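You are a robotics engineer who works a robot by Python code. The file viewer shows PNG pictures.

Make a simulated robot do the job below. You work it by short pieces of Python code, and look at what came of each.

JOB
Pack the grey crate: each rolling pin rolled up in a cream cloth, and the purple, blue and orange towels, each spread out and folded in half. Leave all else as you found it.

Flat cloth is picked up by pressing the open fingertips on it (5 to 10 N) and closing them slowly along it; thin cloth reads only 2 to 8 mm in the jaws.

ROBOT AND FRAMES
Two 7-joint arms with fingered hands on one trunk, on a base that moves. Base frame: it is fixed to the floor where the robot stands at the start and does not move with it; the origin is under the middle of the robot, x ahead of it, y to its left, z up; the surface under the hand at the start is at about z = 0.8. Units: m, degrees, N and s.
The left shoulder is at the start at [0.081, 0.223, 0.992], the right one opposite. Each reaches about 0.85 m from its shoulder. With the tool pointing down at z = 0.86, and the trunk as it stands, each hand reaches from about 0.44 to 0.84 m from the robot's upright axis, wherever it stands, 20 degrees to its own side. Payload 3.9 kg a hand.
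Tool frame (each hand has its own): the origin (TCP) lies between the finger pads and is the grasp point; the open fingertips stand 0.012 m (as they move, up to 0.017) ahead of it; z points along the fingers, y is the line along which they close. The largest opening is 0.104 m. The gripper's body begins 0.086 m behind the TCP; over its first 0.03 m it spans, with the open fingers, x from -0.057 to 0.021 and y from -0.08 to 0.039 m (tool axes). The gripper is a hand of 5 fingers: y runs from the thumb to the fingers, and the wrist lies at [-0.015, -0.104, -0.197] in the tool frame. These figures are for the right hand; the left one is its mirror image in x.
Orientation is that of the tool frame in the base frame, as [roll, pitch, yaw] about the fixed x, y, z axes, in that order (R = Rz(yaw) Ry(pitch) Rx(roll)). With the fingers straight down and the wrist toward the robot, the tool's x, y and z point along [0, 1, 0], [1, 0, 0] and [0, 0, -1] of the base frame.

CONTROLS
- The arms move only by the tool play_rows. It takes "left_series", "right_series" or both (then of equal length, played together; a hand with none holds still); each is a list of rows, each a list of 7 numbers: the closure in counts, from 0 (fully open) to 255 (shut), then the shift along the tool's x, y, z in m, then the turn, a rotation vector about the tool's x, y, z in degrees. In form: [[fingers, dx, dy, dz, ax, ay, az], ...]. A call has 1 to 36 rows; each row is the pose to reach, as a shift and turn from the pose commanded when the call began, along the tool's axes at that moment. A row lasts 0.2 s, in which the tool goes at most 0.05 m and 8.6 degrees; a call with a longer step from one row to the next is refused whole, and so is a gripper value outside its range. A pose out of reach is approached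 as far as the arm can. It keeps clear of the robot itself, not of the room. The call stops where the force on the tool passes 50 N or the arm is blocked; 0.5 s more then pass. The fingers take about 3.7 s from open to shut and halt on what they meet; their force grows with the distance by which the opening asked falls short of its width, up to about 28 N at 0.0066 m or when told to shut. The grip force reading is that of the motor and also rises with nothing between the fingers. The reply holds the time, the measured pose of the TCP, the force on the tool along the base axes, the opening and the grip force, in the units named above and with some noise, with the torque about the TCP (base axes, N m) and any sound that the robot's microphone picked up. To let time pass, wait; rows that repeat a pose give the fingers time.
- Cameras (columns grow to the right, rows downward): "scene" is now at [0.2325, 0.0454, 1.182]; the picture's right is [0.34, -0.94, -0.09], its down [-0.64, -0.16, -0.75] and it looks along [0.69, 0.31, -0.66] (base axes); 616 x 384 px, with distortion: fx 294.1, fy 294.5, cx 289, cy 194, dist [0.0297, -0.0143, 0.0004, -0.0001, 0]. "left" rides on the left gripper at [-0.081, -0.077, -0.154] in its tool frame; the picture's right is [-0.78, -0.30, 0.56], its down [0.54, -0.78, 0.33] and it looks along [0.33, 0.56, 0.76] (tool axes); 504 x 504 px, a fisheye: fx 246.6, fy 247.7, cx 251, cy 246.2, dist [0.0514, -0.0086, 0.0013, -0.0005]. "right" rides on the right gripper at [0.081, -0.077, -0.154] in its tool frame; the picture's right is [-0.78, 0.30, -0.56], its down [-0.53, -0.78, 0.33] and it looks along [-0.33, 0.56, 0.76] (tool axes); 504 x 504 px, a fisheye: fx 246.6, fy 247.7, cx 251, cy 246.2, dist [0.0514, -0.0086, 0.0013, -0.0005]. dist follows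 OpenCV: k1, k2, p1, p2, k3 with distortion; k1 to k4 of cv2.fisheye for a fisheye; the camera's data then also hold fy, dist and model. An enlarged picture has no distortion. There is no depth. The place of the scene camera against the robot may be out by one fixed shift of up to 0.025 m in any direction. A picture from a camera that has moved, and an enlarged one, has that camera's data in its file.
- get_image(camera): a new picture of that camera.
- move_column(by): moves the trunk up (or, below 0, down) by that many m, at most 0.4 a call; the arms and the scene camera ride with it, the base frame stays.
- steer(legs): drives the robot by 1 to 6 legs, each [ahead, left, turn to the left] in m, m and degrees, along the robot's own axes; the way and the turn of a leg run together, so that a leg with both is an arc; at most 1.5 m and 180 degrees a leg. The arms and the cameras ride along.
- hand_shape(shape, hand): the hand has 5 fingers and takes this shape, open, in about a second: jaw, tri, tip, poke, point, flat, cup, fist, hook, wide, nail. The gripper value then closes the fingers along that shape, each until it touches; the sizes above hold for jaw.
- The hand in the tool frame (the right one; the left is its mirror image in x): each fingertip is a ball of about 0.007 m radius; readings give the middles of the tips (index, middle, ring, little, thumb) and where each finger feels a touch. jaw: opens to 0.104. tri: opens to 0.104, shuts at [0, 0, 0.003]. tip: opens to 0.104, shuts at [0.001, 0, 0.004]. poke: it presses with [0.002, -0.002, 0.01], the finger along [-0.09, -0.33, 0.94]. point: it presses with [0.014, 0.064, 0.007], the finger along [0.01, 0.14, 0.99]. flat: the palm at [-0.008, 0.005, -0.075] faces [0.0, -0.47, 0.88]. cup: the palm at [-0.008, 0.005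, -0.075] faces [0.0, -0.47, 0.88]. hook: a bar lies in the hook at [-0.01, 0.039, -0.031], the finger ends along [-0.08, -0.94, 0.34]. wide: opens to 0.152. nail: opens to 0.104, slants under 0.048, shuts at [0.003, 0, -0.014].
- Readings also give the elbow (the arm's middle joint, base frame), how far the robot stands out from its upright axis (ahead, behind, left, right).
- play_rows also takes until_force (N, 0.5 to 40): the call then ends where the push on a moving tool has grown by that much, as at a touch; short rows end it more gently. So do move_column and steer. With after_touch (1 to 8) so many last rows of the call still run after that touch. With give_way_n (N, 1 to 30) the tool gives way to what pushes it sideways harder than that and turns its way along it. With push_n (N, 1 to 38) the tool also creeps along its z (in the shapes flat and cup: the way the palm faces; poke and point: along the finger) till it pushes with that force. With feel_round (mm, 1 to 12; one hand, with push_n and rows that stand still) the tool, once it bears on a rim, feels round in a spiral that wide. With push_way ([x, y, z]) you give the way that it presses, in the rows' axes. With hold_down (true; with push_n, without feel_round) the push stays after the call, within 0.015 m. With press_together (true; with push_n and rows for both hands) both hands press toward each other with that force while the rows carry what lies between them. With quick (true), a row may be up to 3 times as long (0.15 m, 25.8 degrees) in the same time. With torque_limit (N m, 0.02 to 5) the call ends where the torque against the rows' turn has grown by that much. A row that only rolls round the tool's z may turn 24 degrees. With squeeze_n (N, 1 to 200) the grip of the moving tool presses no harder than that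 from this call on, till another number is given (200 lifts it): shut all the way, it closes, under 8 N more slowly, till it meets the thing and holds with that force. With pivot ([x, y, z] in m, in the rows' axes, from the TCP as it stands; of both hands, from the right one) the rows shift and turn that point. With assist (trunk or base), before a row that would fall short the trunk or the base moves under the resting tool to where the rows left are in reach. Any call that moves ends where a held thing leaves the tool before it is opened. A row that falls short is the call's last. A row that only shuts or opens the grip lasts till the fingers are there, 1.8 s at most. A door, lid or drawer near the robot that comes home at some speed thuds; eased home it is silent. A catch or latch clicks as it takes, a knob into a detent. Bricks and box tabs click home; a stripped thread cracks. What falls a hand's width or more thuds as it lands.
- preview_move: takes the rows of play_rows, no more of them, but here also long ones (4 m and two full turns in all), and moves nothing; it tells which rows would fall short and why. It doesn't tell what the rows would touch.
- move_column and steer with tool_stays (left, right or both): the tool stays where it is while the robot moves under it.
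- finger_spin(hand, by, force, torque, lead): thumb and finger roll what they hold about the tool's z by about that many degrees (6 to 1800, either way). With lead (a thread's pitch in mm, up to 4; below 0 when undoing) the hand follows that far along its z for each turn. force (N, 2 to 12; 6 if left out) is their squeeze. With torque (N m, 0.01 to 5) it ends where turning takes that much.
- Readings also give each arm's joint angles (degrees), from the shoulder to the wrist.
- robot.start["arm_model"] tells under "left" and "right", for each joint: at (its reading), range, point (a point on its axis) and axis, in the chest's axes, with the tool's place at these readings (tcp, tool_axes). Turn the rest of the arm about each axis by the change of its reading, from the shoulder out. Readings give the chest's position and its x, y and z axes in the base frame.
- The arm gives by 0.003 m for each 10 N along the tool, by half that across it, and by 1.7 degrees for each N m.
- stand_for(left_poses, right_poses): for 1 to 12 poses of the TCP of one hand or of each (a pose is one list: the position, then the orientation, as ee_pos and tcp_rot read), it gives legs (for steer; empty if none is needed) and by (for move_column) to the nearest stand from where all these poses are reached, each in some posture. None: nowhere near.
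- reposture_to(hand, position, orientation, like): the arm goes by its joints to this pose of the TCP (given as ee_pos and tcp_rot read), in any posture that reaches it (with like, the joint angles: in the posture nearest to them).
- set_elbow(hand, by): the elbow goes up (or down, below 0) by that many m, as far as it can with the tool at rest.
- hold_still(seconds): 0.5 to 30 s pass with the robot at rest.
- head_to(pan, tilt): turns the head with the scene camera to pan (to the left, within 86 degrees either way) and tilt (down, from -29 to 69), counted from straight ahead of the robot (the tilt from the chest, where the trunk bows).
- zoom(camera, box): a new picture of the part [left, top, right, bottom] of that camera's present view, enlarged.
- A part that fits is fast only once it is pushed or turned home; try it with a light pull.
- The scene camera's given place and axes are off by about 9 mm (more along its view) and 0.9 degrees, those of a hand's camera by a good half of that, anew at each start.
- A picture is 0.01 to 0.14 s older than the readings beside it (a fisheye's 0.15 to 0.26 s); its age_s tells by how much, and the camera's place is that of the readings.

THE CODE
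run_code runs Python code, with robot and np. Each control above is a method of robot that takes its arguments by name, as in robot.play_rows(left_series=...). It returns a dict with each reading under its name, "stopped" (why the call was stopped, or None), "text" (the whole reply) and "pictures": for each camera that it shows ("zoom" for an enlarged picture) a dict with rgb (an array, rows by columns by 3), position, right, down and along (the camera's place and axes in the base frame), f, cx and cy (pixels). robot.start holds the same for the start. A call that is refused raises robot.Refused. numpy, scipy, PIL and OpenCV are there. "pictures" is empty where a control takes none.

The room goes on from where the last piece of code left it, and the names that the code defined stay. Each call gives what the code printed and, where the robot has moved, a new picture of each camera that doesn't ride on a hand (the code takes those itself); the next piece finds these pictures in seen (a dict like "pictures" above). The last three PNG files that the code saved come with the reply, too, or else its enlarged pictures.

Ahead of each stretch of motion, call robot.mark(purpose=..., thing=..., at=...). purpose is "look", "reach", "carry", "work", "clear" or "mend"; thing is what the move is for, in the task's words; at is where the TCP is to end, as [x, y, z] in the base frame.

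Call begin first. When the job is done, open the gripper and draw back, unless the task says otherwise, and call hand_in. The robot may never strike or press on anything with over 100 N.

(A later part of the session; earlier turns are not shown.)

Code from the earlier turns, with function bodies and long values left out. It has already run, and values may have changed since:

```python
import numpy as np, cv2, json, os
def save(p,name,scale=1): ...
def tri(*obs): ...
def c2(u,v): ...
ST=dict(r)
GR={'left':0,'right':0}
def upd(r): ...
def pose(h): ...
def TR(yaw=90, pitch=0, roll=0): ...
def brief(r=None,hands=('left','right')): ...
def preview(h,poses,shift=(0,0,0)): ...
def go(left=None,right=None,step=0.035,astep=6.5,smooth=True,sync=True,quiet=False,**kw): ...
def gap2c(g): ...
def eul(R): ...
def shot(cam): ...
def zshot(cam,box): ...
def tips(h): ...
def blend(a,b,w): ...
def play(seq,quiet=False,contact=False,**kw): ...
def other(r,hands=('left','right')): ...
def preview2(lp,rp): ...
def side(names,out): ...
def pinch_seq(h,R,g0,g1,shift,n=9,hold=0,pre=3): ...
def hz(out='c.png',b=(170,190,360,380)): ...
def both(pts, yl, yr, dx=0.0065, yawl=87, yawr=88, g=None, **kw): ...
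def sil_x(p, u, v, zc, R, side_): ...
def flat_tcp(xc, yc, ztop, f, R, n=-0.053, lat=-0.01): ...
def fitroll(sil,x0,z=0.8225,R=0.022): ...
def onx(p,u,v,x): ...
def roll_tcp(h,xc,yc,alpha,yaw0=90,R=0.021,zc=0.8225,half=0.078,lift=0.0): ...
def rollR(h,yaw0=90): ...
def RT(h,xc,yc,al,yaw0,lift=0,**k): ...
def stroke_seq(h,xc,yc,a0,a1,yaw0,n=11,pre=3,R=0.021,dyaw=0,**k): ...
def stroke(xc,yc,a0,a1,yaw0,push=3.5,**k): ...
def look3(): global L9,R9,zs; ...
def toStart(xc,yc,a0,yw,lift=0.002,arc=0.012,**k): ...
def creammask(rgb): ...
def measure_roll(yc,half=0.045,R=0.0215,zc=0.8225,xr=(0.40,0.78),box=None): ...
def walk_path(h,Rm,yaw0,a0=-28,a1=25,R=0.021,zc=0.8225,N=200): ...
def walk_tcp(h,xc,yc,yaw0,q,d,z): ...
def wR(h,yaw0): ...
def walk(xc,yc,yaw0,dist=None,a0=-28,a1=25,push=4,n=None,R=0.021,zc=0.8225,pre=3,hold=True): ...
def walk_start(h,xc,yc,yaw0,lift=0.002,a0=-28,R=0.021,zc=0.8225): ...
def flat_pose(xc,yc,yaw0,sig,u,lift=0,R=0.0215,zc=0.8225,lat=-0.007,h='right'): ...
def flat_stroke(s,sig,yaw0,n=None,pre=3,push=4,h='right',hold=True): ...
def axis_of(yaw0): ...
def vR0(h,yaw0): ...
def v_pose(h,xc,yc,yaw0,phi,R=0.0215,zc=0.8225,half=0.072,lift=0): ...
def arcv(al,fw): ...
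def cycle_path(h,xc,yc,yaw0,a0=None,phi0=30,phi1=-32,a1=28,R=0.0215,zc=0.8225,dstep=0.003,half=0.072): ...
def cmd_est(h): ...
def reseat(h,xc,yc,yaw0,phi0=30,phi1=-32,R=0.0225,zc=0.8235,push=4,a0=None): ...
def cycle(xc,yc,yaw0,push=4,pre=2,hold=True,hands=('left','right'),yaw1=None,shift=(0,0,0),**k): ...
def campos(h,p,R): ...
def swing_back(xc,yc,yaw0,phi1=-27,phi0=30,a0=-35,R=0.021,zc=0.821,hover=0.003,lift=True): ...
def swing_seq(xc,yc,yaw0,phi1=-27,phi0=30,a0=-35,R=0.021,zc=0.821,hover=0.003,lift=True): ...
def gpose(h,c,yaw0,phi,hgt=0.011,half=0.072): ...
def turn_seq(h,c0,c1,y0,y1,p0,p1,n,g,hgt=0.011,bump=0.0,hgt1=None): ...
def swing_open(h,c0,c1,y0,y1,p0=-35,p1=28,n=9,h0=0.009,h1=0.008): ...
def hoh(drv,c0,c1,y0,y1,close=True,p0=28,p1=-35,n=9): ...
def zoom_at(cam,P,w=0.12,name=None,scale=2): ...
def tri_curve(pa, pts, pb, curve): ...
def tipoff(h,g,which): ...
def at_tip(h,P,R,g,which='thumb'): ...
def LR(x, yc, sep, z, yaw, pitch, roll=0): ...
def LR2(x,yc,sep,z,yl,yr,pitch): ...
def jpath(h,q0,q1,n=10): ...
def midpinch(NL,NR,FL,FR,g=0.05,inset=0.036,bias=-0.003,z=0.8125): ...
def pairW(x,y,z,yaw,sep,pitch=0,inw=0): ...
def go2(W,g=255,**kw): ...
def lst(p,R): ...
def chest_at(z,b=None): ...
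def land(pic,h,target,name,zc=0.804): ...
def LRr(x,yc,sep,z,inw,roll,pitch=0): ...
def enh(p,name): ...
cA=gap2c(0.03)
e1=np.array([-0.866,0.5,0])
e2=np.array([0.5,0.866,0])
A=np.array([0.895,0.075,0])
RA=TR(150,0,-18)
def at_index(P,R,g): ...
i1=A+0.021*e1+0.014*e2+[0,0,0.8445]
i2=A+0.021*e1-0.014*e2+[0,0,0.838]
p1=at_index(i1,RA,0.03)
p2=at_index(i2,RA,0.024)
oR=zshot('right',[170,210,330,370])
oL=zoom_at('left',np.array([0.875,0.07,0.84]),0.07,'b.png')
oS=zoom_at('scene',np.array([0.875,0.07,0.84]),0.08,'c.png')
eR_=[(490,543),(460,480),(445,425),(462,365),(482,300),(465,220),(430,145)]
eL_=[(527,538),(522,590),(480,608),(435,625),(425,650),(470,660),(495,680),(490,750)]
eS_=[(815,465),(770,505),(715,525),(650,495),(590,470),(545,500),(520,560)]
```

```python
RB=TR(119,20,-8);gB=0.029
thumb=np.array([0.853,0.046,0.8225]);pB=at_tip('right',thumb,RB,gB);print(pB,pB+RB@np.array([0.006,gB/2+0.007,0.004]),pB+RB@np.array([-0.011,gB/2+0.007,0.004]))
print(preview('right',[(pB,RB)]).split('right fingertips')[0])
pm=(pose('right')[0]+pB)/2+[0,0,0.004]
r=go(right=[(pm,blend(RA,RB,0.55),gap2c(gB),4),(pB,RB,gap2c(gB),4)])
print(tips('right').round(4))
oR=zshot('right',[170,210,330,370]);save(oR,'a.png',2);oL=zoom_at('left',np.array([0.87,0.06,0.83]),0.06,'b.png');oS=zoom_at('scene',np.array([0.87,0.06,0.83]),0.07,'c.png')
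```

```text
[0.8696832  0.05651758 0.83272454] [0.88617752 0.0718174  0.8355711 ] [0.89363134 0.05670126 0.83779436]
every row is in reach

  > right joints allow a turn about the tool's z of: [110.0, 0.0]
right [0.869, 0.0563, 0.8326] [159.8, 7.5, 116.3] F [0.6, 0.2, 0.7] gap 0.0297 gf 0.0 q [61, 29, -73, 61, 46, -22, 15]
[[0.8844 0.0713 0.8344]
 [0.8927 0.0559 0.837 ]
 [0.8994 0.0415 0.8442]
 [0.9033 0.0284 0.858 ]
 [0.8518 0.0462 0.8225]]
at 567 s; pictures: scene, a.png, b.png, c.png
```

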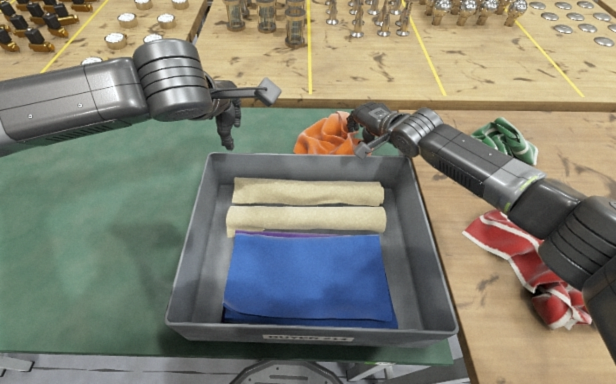

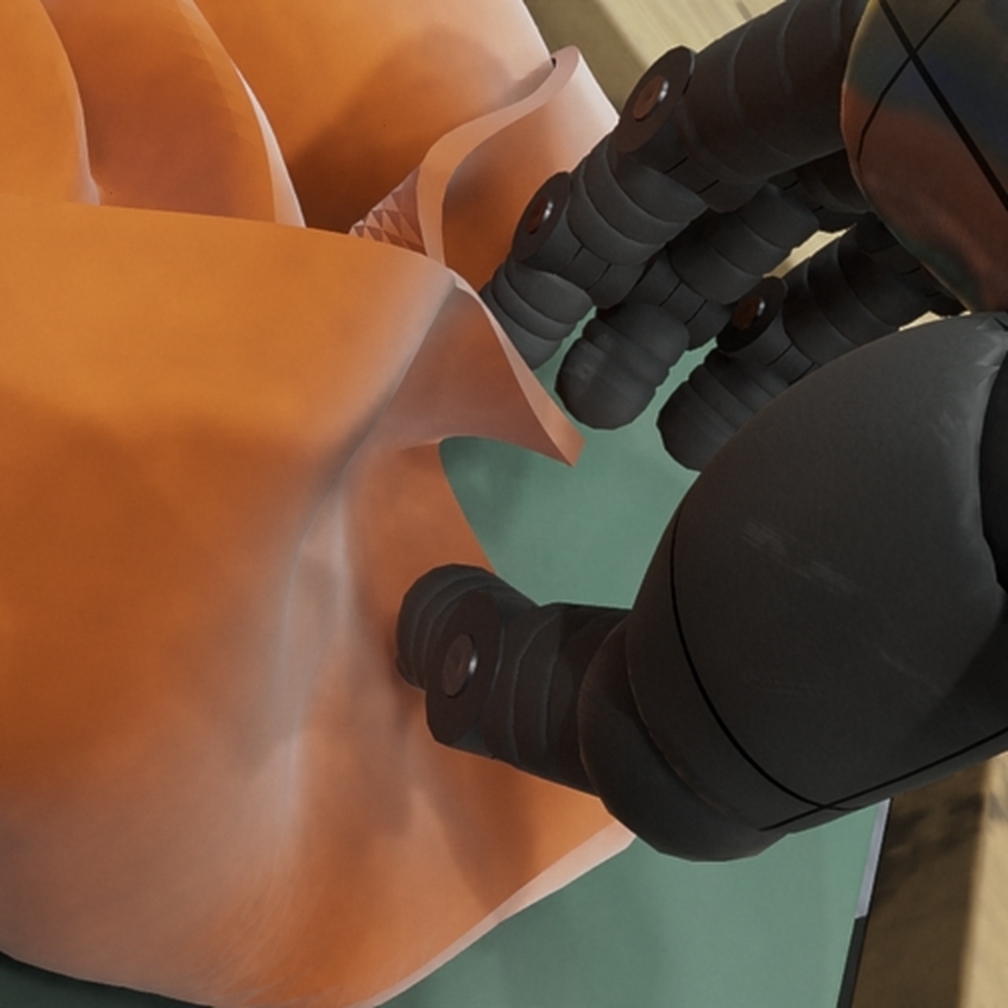

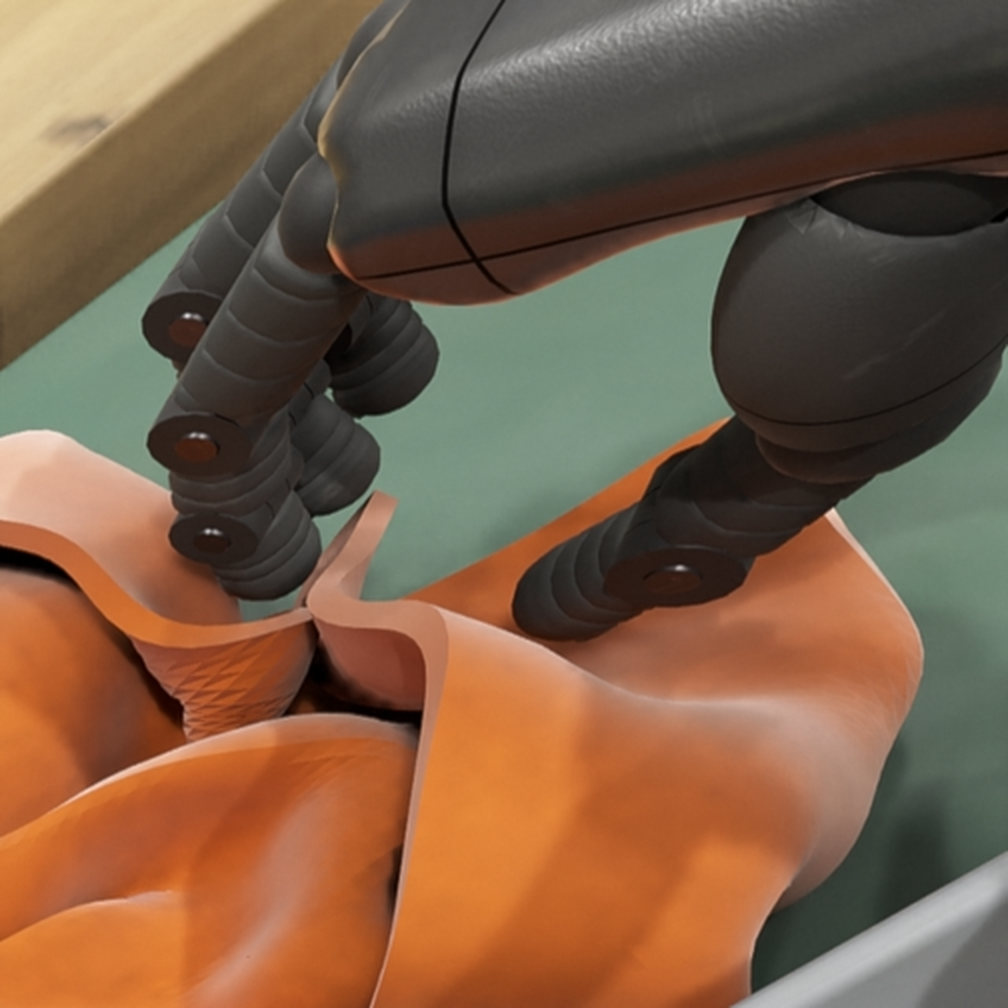

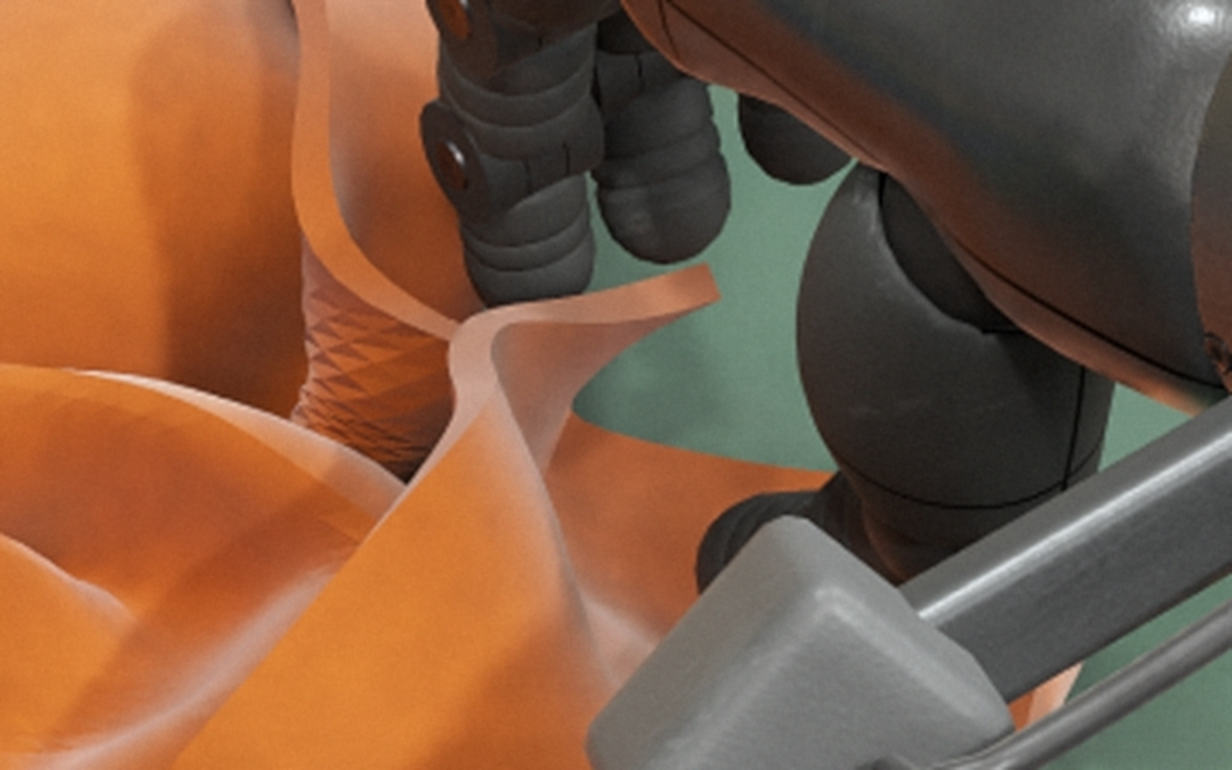

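```python
print('tip',tri((oR,*c2(577,452)),(oL,*c2(383,497)),(oS,*c2(713,283))))
print('top',tri_curve(oS,[(660,297),(590,308),(520,315),(475,335)],oL,[(383,497),(355,550),(325,590),(335,610),(400,615),(430,640)]).round(3))
print('top',tri_curve(oS,[(660,297),(590,308),(520,315),(475,335)],oR,[(577,452),(540,400),(500,340),(465,285),(440,262)]).round(3))
print('side',tri_curve(oR,[(530,448),(490,438),(445,440),(455,500)],oS,[(715,300),(650,335),(600,375),(572,410),(620,432),(720,455),(830,472)]).round(3))
print(campos('right',*pose('right')),ST['right_elbow'])
```

```text
tip (array([0.8928, 0.0488, 0.8275]), [0.0006, 0.0007, 0.0013])
top [[0.89  0.055 0.826]
 [0.881 0.064 0.832]
 [0.872 0.074 0.839]
 [0.858 0.081 0.849]]
top [[0.876 0.058 0.839]
 [0.868 0.067 0.844]
 [0.862 0.076 0.848]
 [0.854 0.082 0.853]]
side [[0.884 0.054 0.828]
 [0.883 0.059 0.824]
 [0.885 0.062 0.816]
 [0.954 0.04  0.759]]
[0.71414236 0.08651611 0.93895835] [0.453, -0.148, 1.052]
at 567 s; pictures: none, as the robot has not moved
```

```python
RC_=TR(124,8,-6);pC=np.array([0.877,0.0645,0.8285]);print(campos('right',pC,RC_))
print(preview('right',[(pC,RC_)]).split('right fingertips')[0])
r=go(right=[(pose('right')[0]*0.4+pC*0.6,blend(RB,RC_,0.8),gap2c(0.018),4),(pC,RC_,255,4),(pC,RC_,255,3)],squeeze_n=14)
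print(tips('right').round(4))
oR=zshot('right',[170,210,330,370]);save(oR,'a.png',2);oL=zoom_at('left',np.array([0.87,0.06,0.83]),0.06,'b.png');oS=zoom_at('scene',np.array([0.87,0.06,0.83]),0.07,'c.png')
```

```text
[0.74304307 0.09073029 0.96106513]
every row is in reach

STOPPED: stopped in row 3 (right hand): the held thing left the tool; the commanded pose is now the measured one
  > right joints allow a turn about the tool's z of: [0.0, 0.0]
  > stopped in row 3 (right hand): the held thing left the tool; the commanded pose is now the measured one
right [0.8729, 0.0597, 0.8304] [166.6, 7.0, 120.2] F [0.4, 0.4, 0.6] gap 0.019 gf 0.1 q [68, 26, -81, 54, 67, -26, 0]
   off right [-0.0041 -0.0048  0.0019]
[[0.8832 0.0724 0.8299]
 [0.8944 0.059  0.8328]
 [0.8982 0.0423 0.8372]
 [0.9048 0.0308 0.8502]
 [0.8636 0.0555 0.8263]]
at 568 s; pictures: scene, a.png, b.png, c.png
```

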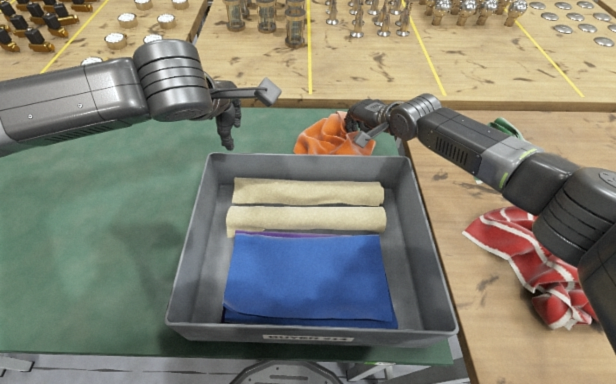

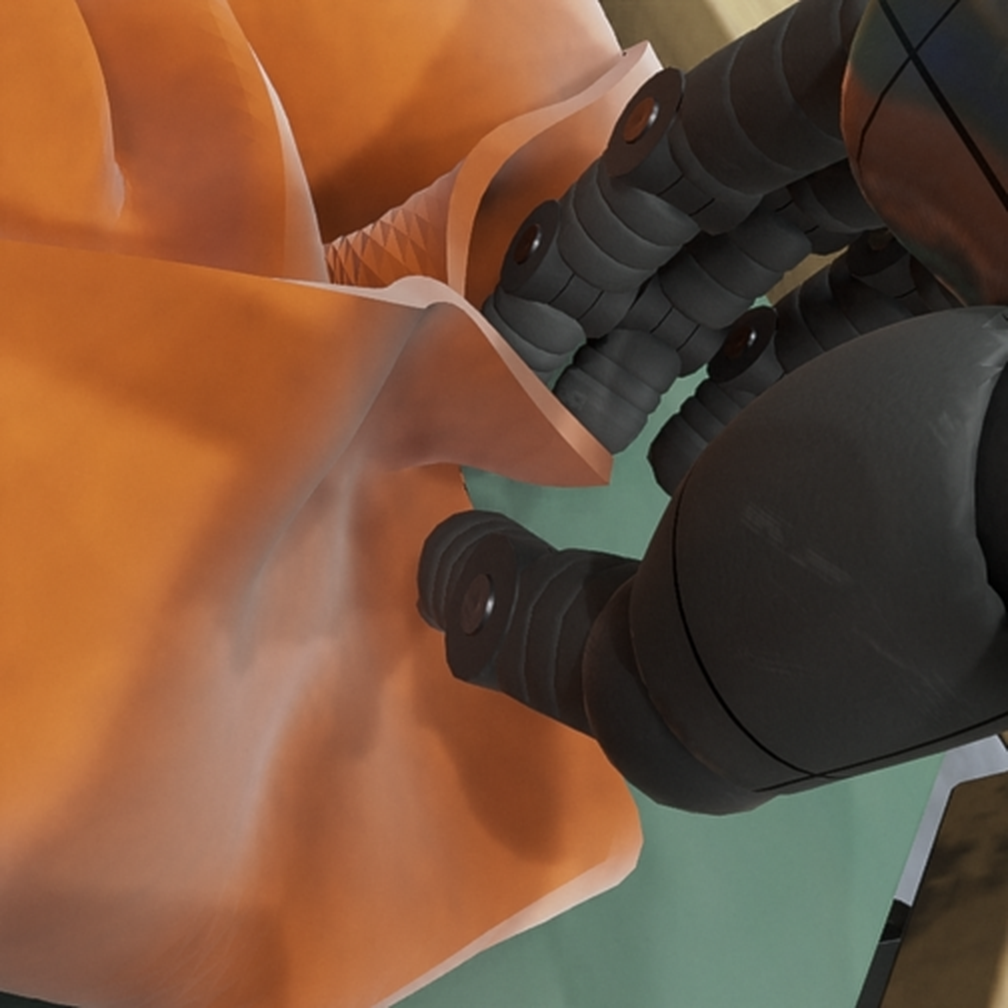

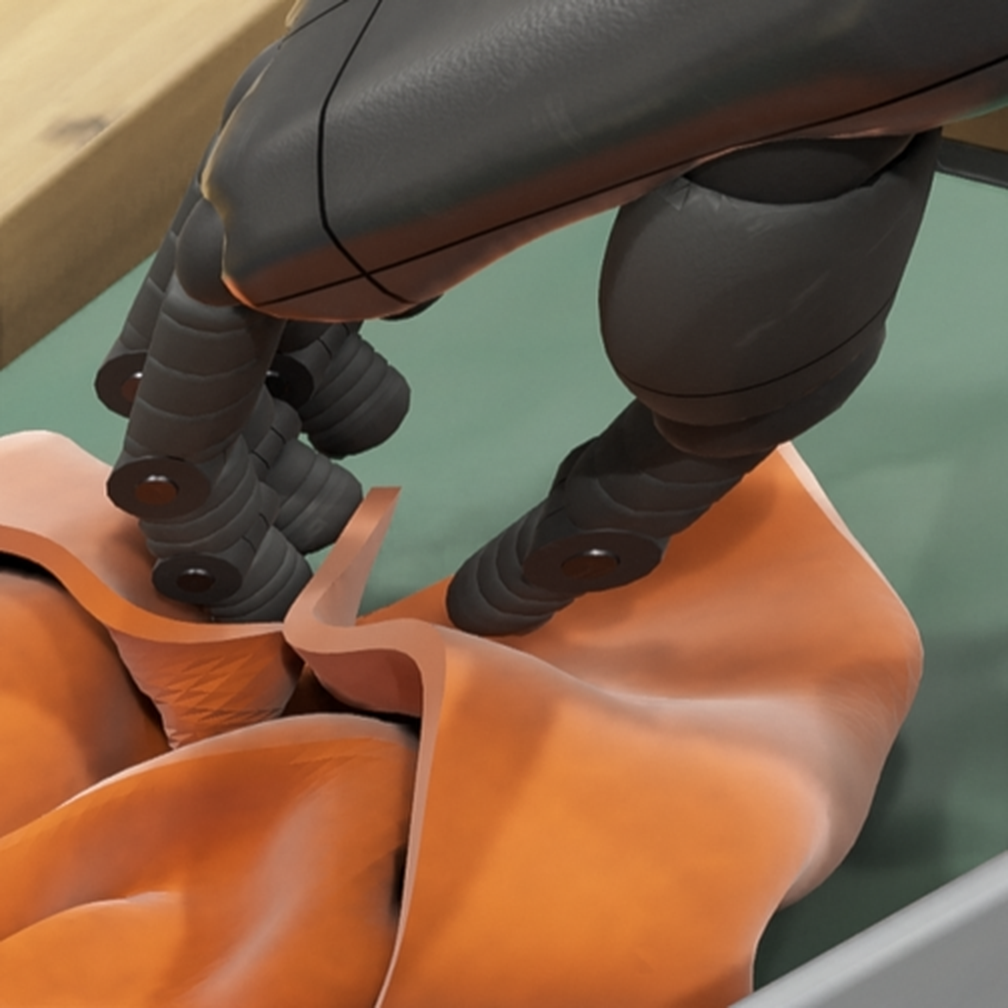

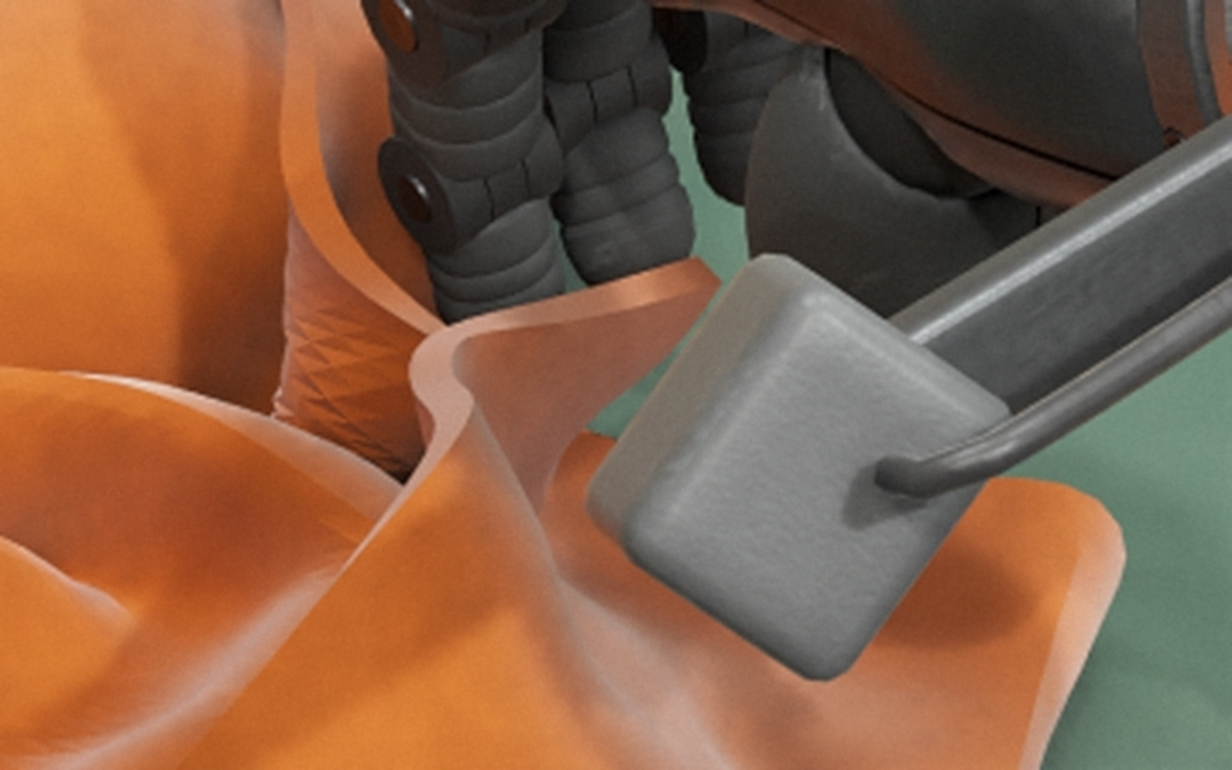

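```python
GR['right']=gap2c(0.019)
pC=np.array([0.8755,0.0655,0.829]);RC_=TR(122,10,-6)
r=go(right=[(pC,RC_,gap2c(0.008),3),(pC,RC_,255,2),(pC,RC_,255,2)],squeeze_n=14)
print(tips('right').round(4))
oR=zshot('right',[170,210,330,370]);save(oR,'a.png',2);oL=zoom_at('left',np.array([0.87,0.06,0.83]),0.06,'b.png')
```

```text
> left_mean force: [0.51, 0.13, 0.26]
  > right_mean force: [0.33, -0.08, 0.56]
  > right joints allow a turn about the tool's z of: [0.0, 0.0]
right [0.8754, 0.0653, 0.8294] [170.0, 5.7, 120.8] F [0.3, 0.0, 0.6] gap 0.0042 gf 13.4 q [69, 22, -81, 49, 73, -29, -6]
[[0.8825 0.0752 0.8261]
 [0.888  0.0598 0.8288]
 [0.8947 0.0439 0.8327]
 [0.9007 0.0317 0.8474]
 [0.87   0.0624 0.8265]]
at 571 s; pictures: scene, a.png, b.png
```

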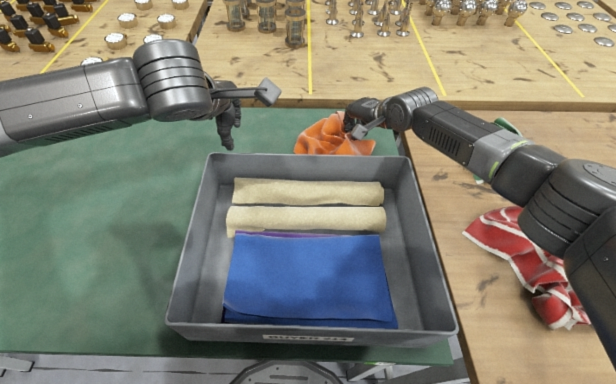

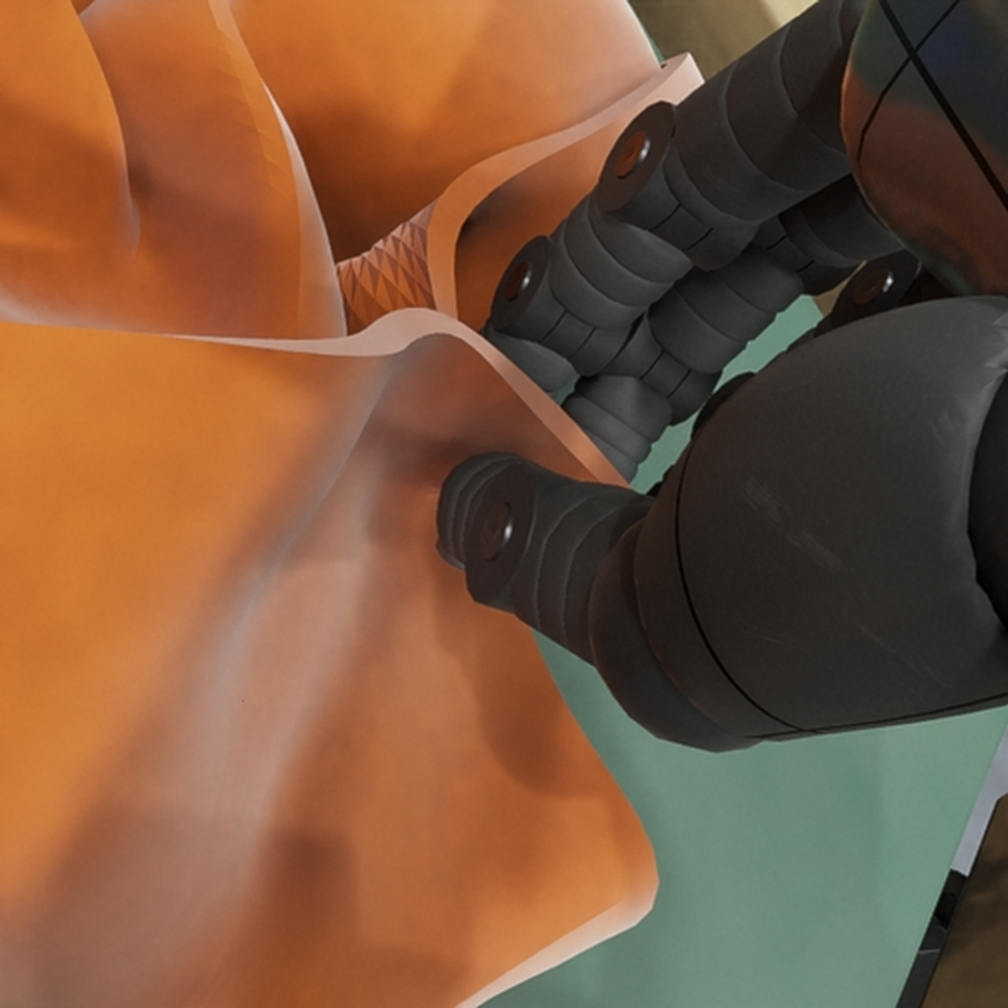

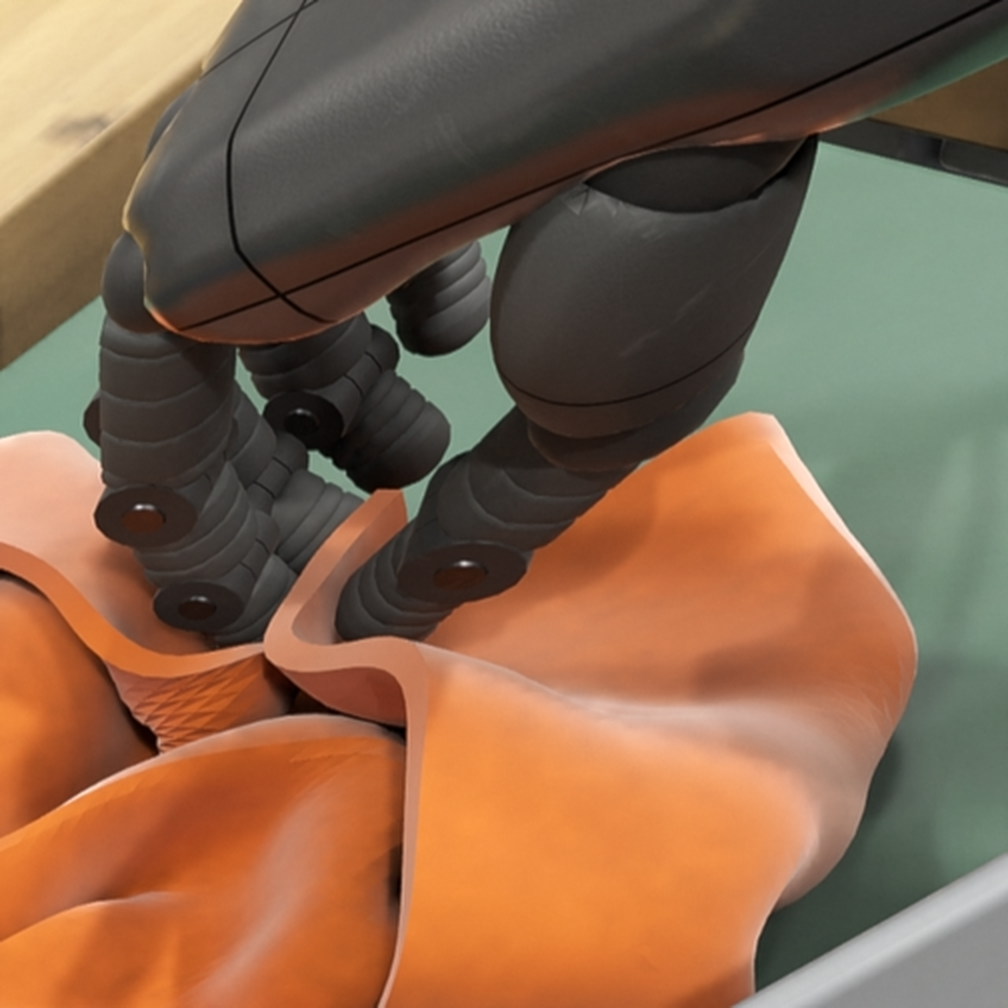

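```python
robot.mark(purpose='work',thing='orange towel',at=[0.84,0.13,1.24])
RH=TR(105,30,0)
print(preview('right',[(pC+[0,0,0.04],RC_),(np.array([0.865,0.09,1.0]),TR(112,20,-3)),(np.array([0.85,0.12,1.13]),TR(108,28,0))]).split('right fingertips')[0])
r=go(right=[(pC+[0,0,0.04],RC_,255,3),((0.865,0.09,1.0),TR(112,20,-3),255,6),((0.85,0.12,1.13),TR(108,28,0),255,6)])
oR=shot('right');save(oR,'a.png',2);oL=shot('left');save(oL,'b.png',2);oS=zshot('scene',[200,0,460,180]);save(oS,'c.png',2)
```

```text
every row is in reach

  > right joints allow a turn about the tool's z of: [130.0, -90.0]
right [0.8488, 0.1209, 1.1302] [152.0, 0.3, 108.3] F [0.8, 0.1, 0.6] gap 0.0042 gf 14.0 q [86, 32, -70, 86, 44, -53, 42]
at 575 s; pictures: scene, a.png, b.png, c.png
```

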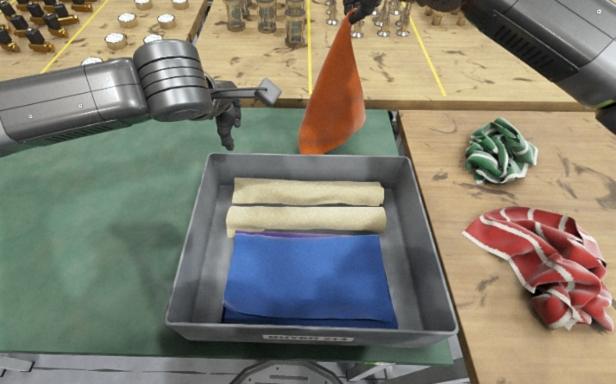

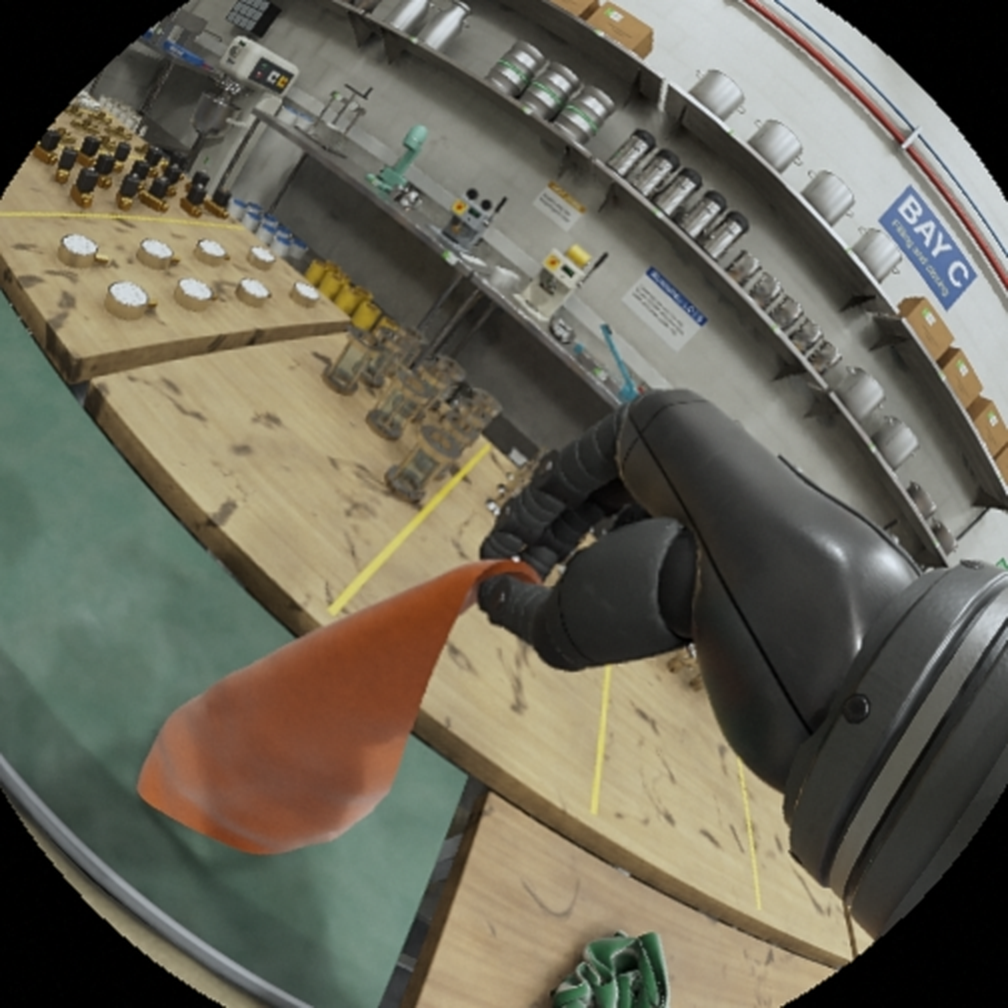

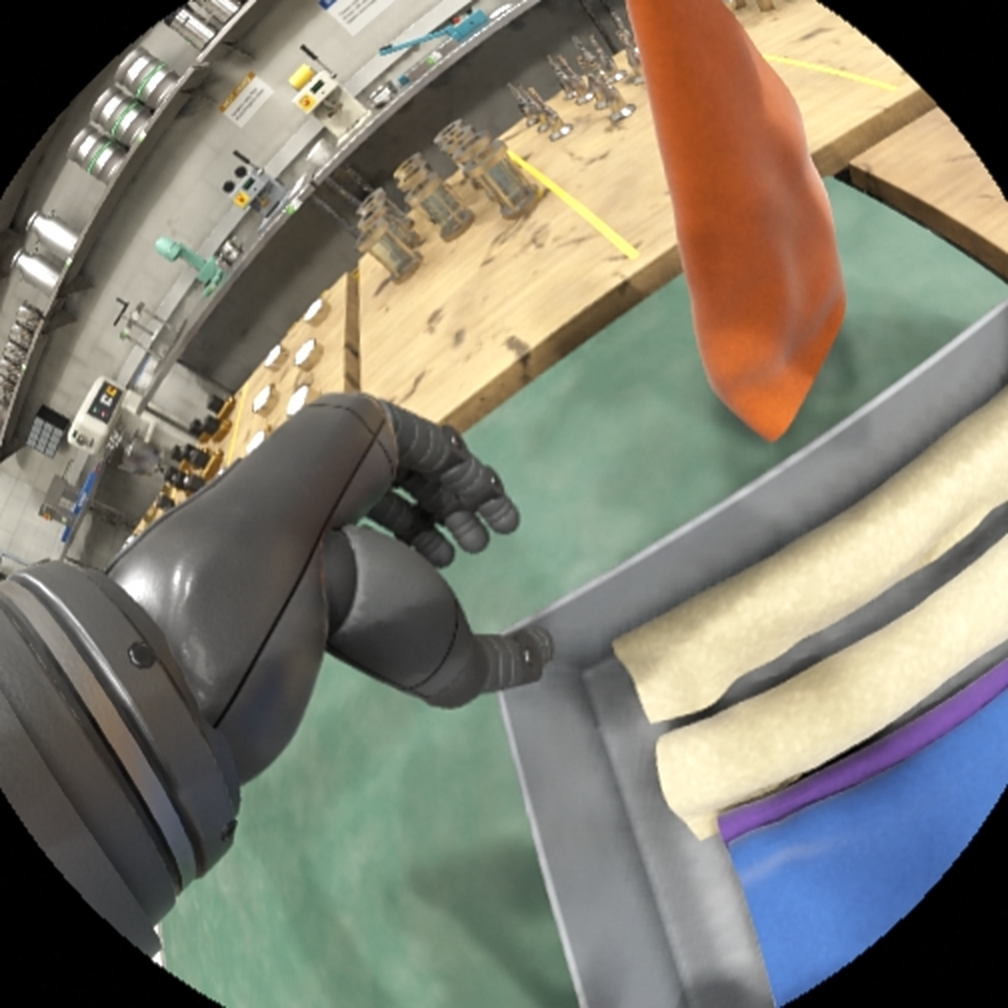

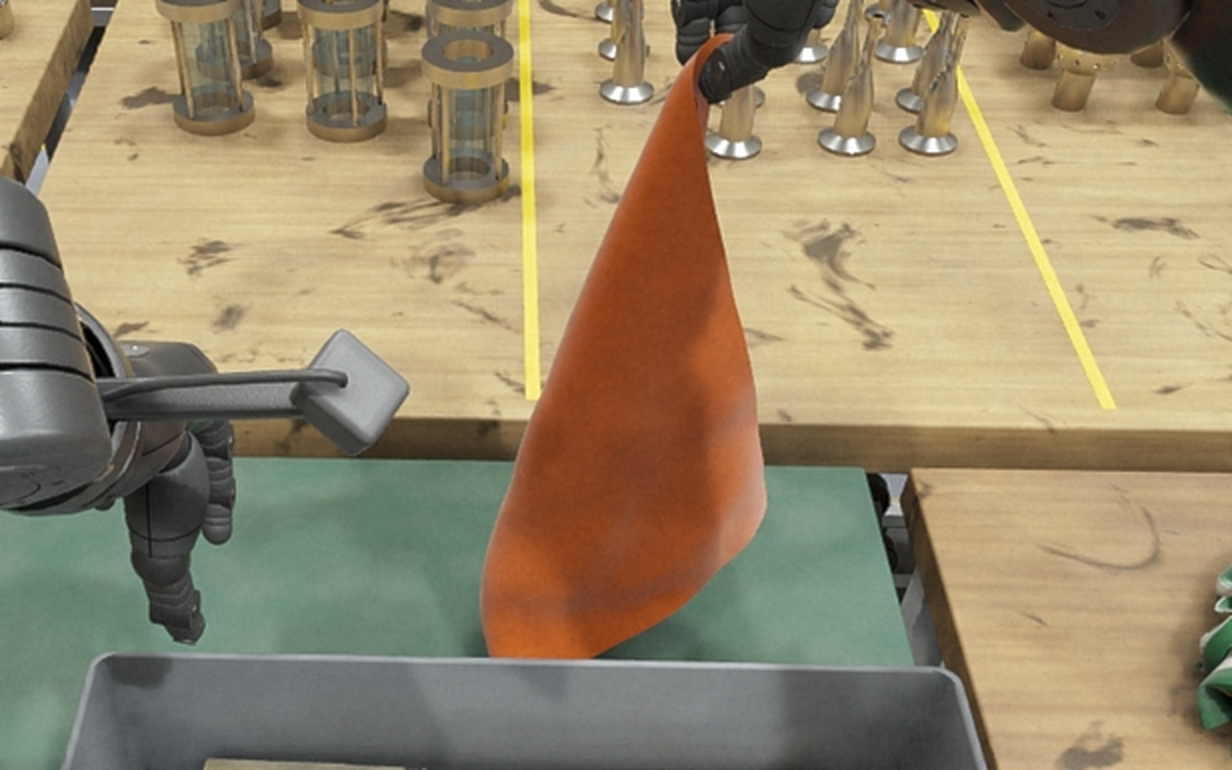

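```python
robot.mark(purpose='carry',thing='orange towel',at=[0.66,0.60,1.27])
print(preview('right',[(np.array([0.83,0.13,1.22]),TR(135,28,-5)),(np.array([0.81,0.13,1.275]),TR(165,28,-10))]).split('right fingertips')[0])
r=go(right=[((0.83,0.13,1.22),TR(135,28,-5),255,5),((0.81,0.13,1.275),TR(165,28,-10),255,5)])
oR=shot('right');save(oR,'a.png',2);oL=shot('left');save(oL,'b.png',2);oS=zshot('scene',[200,0,460,180]);save(oS,'c.png',2)
```

```text
every row is in reach

  > right joints allow a turn about the tool's z of: [160.0, -20.0]
right [0.8099, 0.1305, 1.2752] [151.6, 8.9, 160.1] F [0.6, 0.0, 0.0] gap 0.0042 gf 13.9 q [98, 24, -53, 52, 109, -71, -47]
at 580 s; pictures: scene, a.png, b.png, c.png
```

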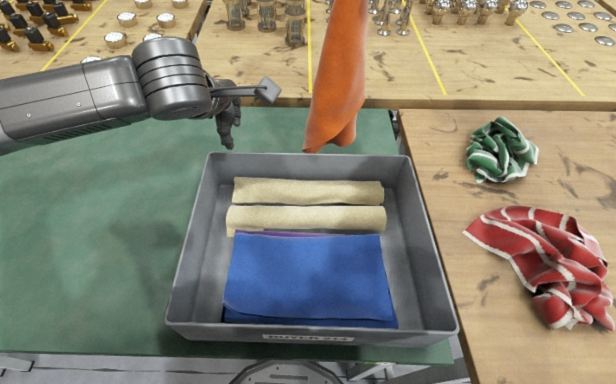

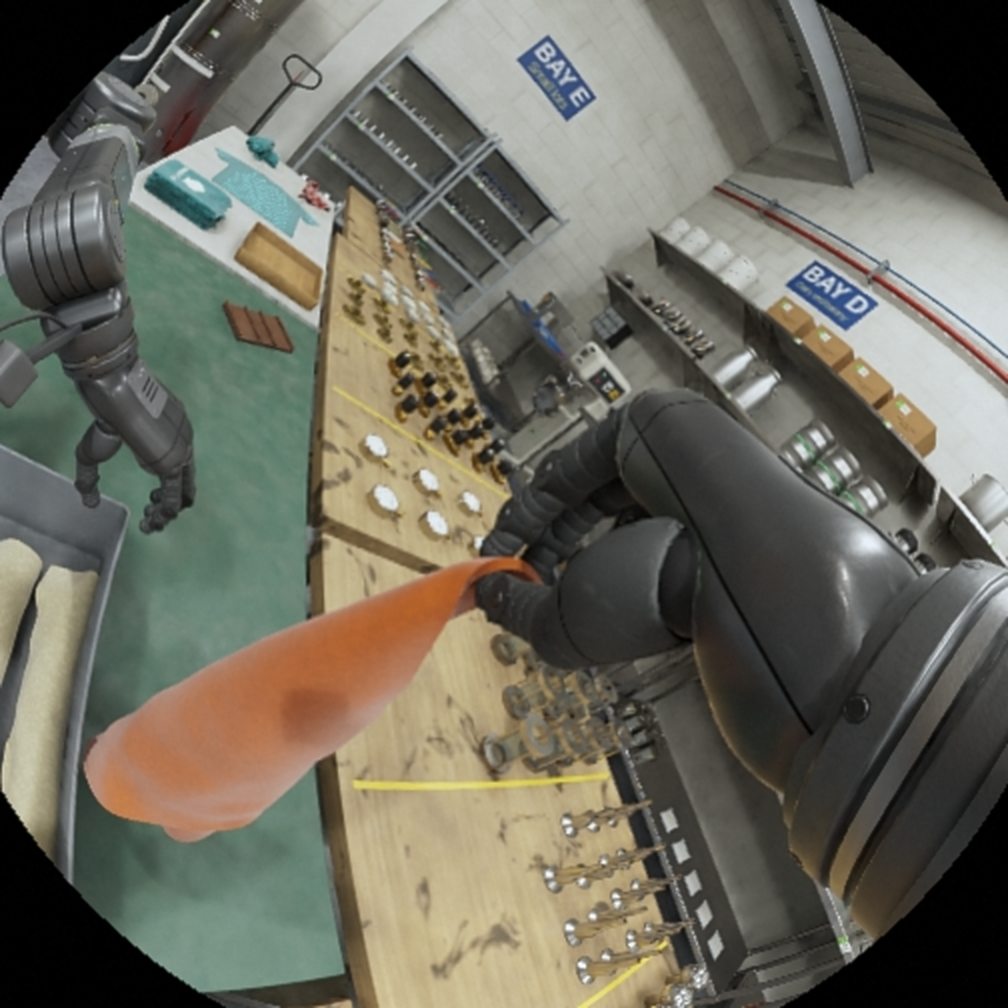

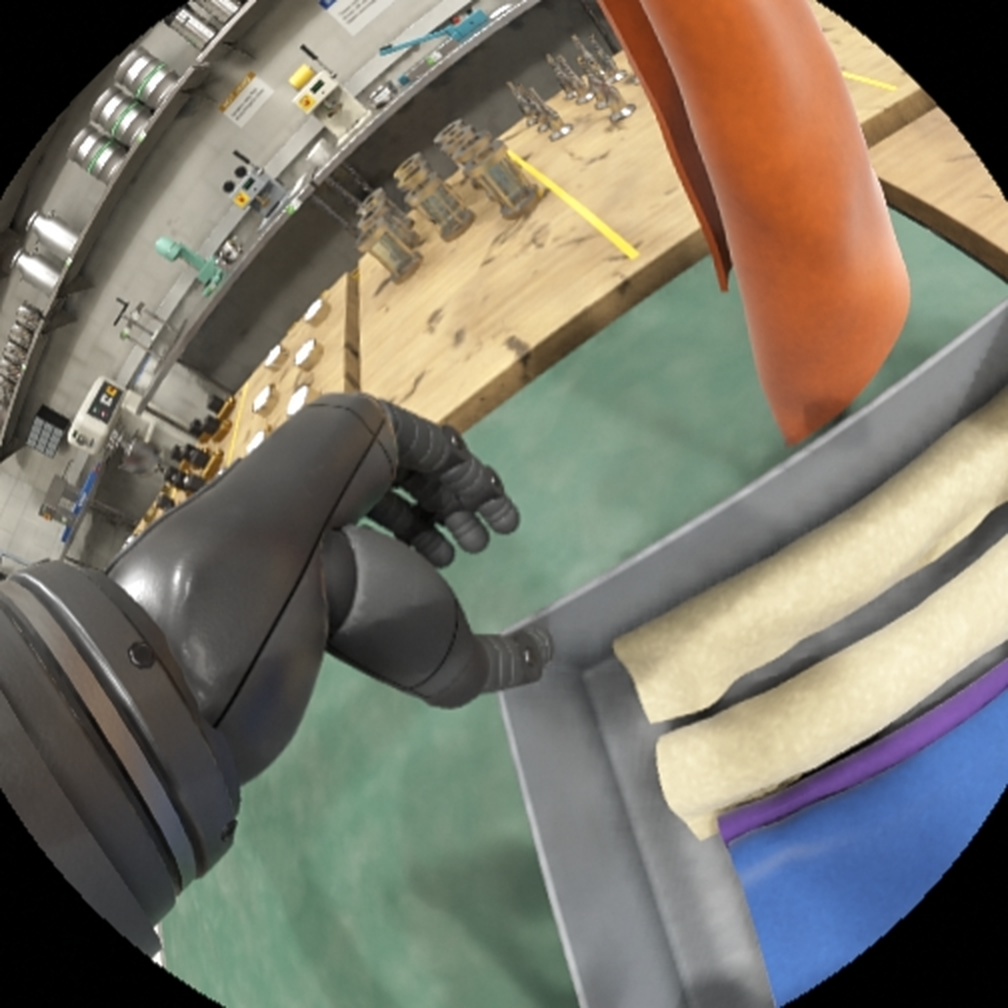

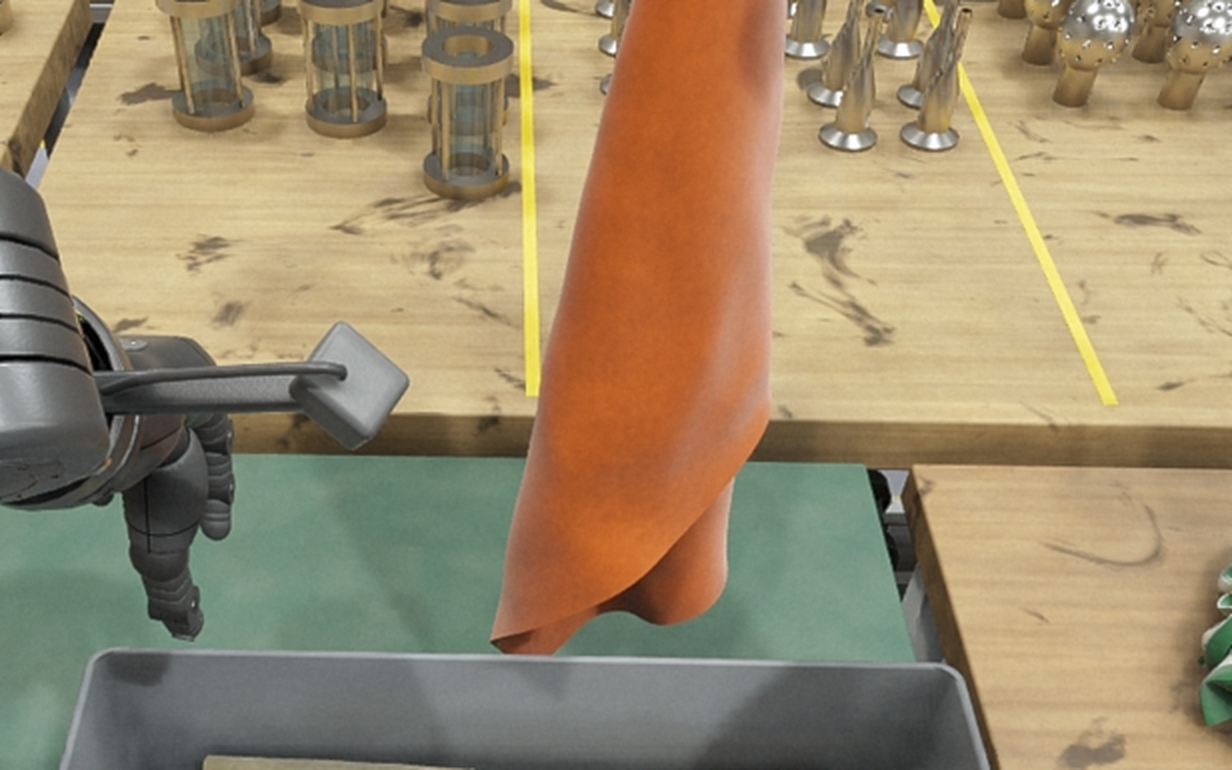

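```python
r=other(robot.steer(legs=[[0.0,0.30,0],[-0.04,0.165,0]]));brief(r);print(ST['robot x, y, heading'])
upd(robot.head_to(pan=0,tilt=40))
oR=shot('right');save(oR,'a.png',2);oL=shot('left');save(oL,'b.png',2);oS=zshot('scene',[150,10,470,260]);save(oS,'c.png',2)
```

```text
left [0.6651, 0.7969, 0.9851] [174.1, 0.2, 90.2] F [0.6, 0.0, 0.2] gap 0.0392 gf 0.0 q [82, 39, -83, 111, 42, -81, 74]
right [0.7724, 0.5935, 1.2746] [151.6, 8.9, 159.9] F [0.8, -0.1, 0.4] gap 0.0042 gf 14.6 q [97, 24, -53, 52, 109, -71, -47]
[0.1401, 0.6788, -0.3]
at 590 s; pictures: scene, a.png, b.png, c.png
```

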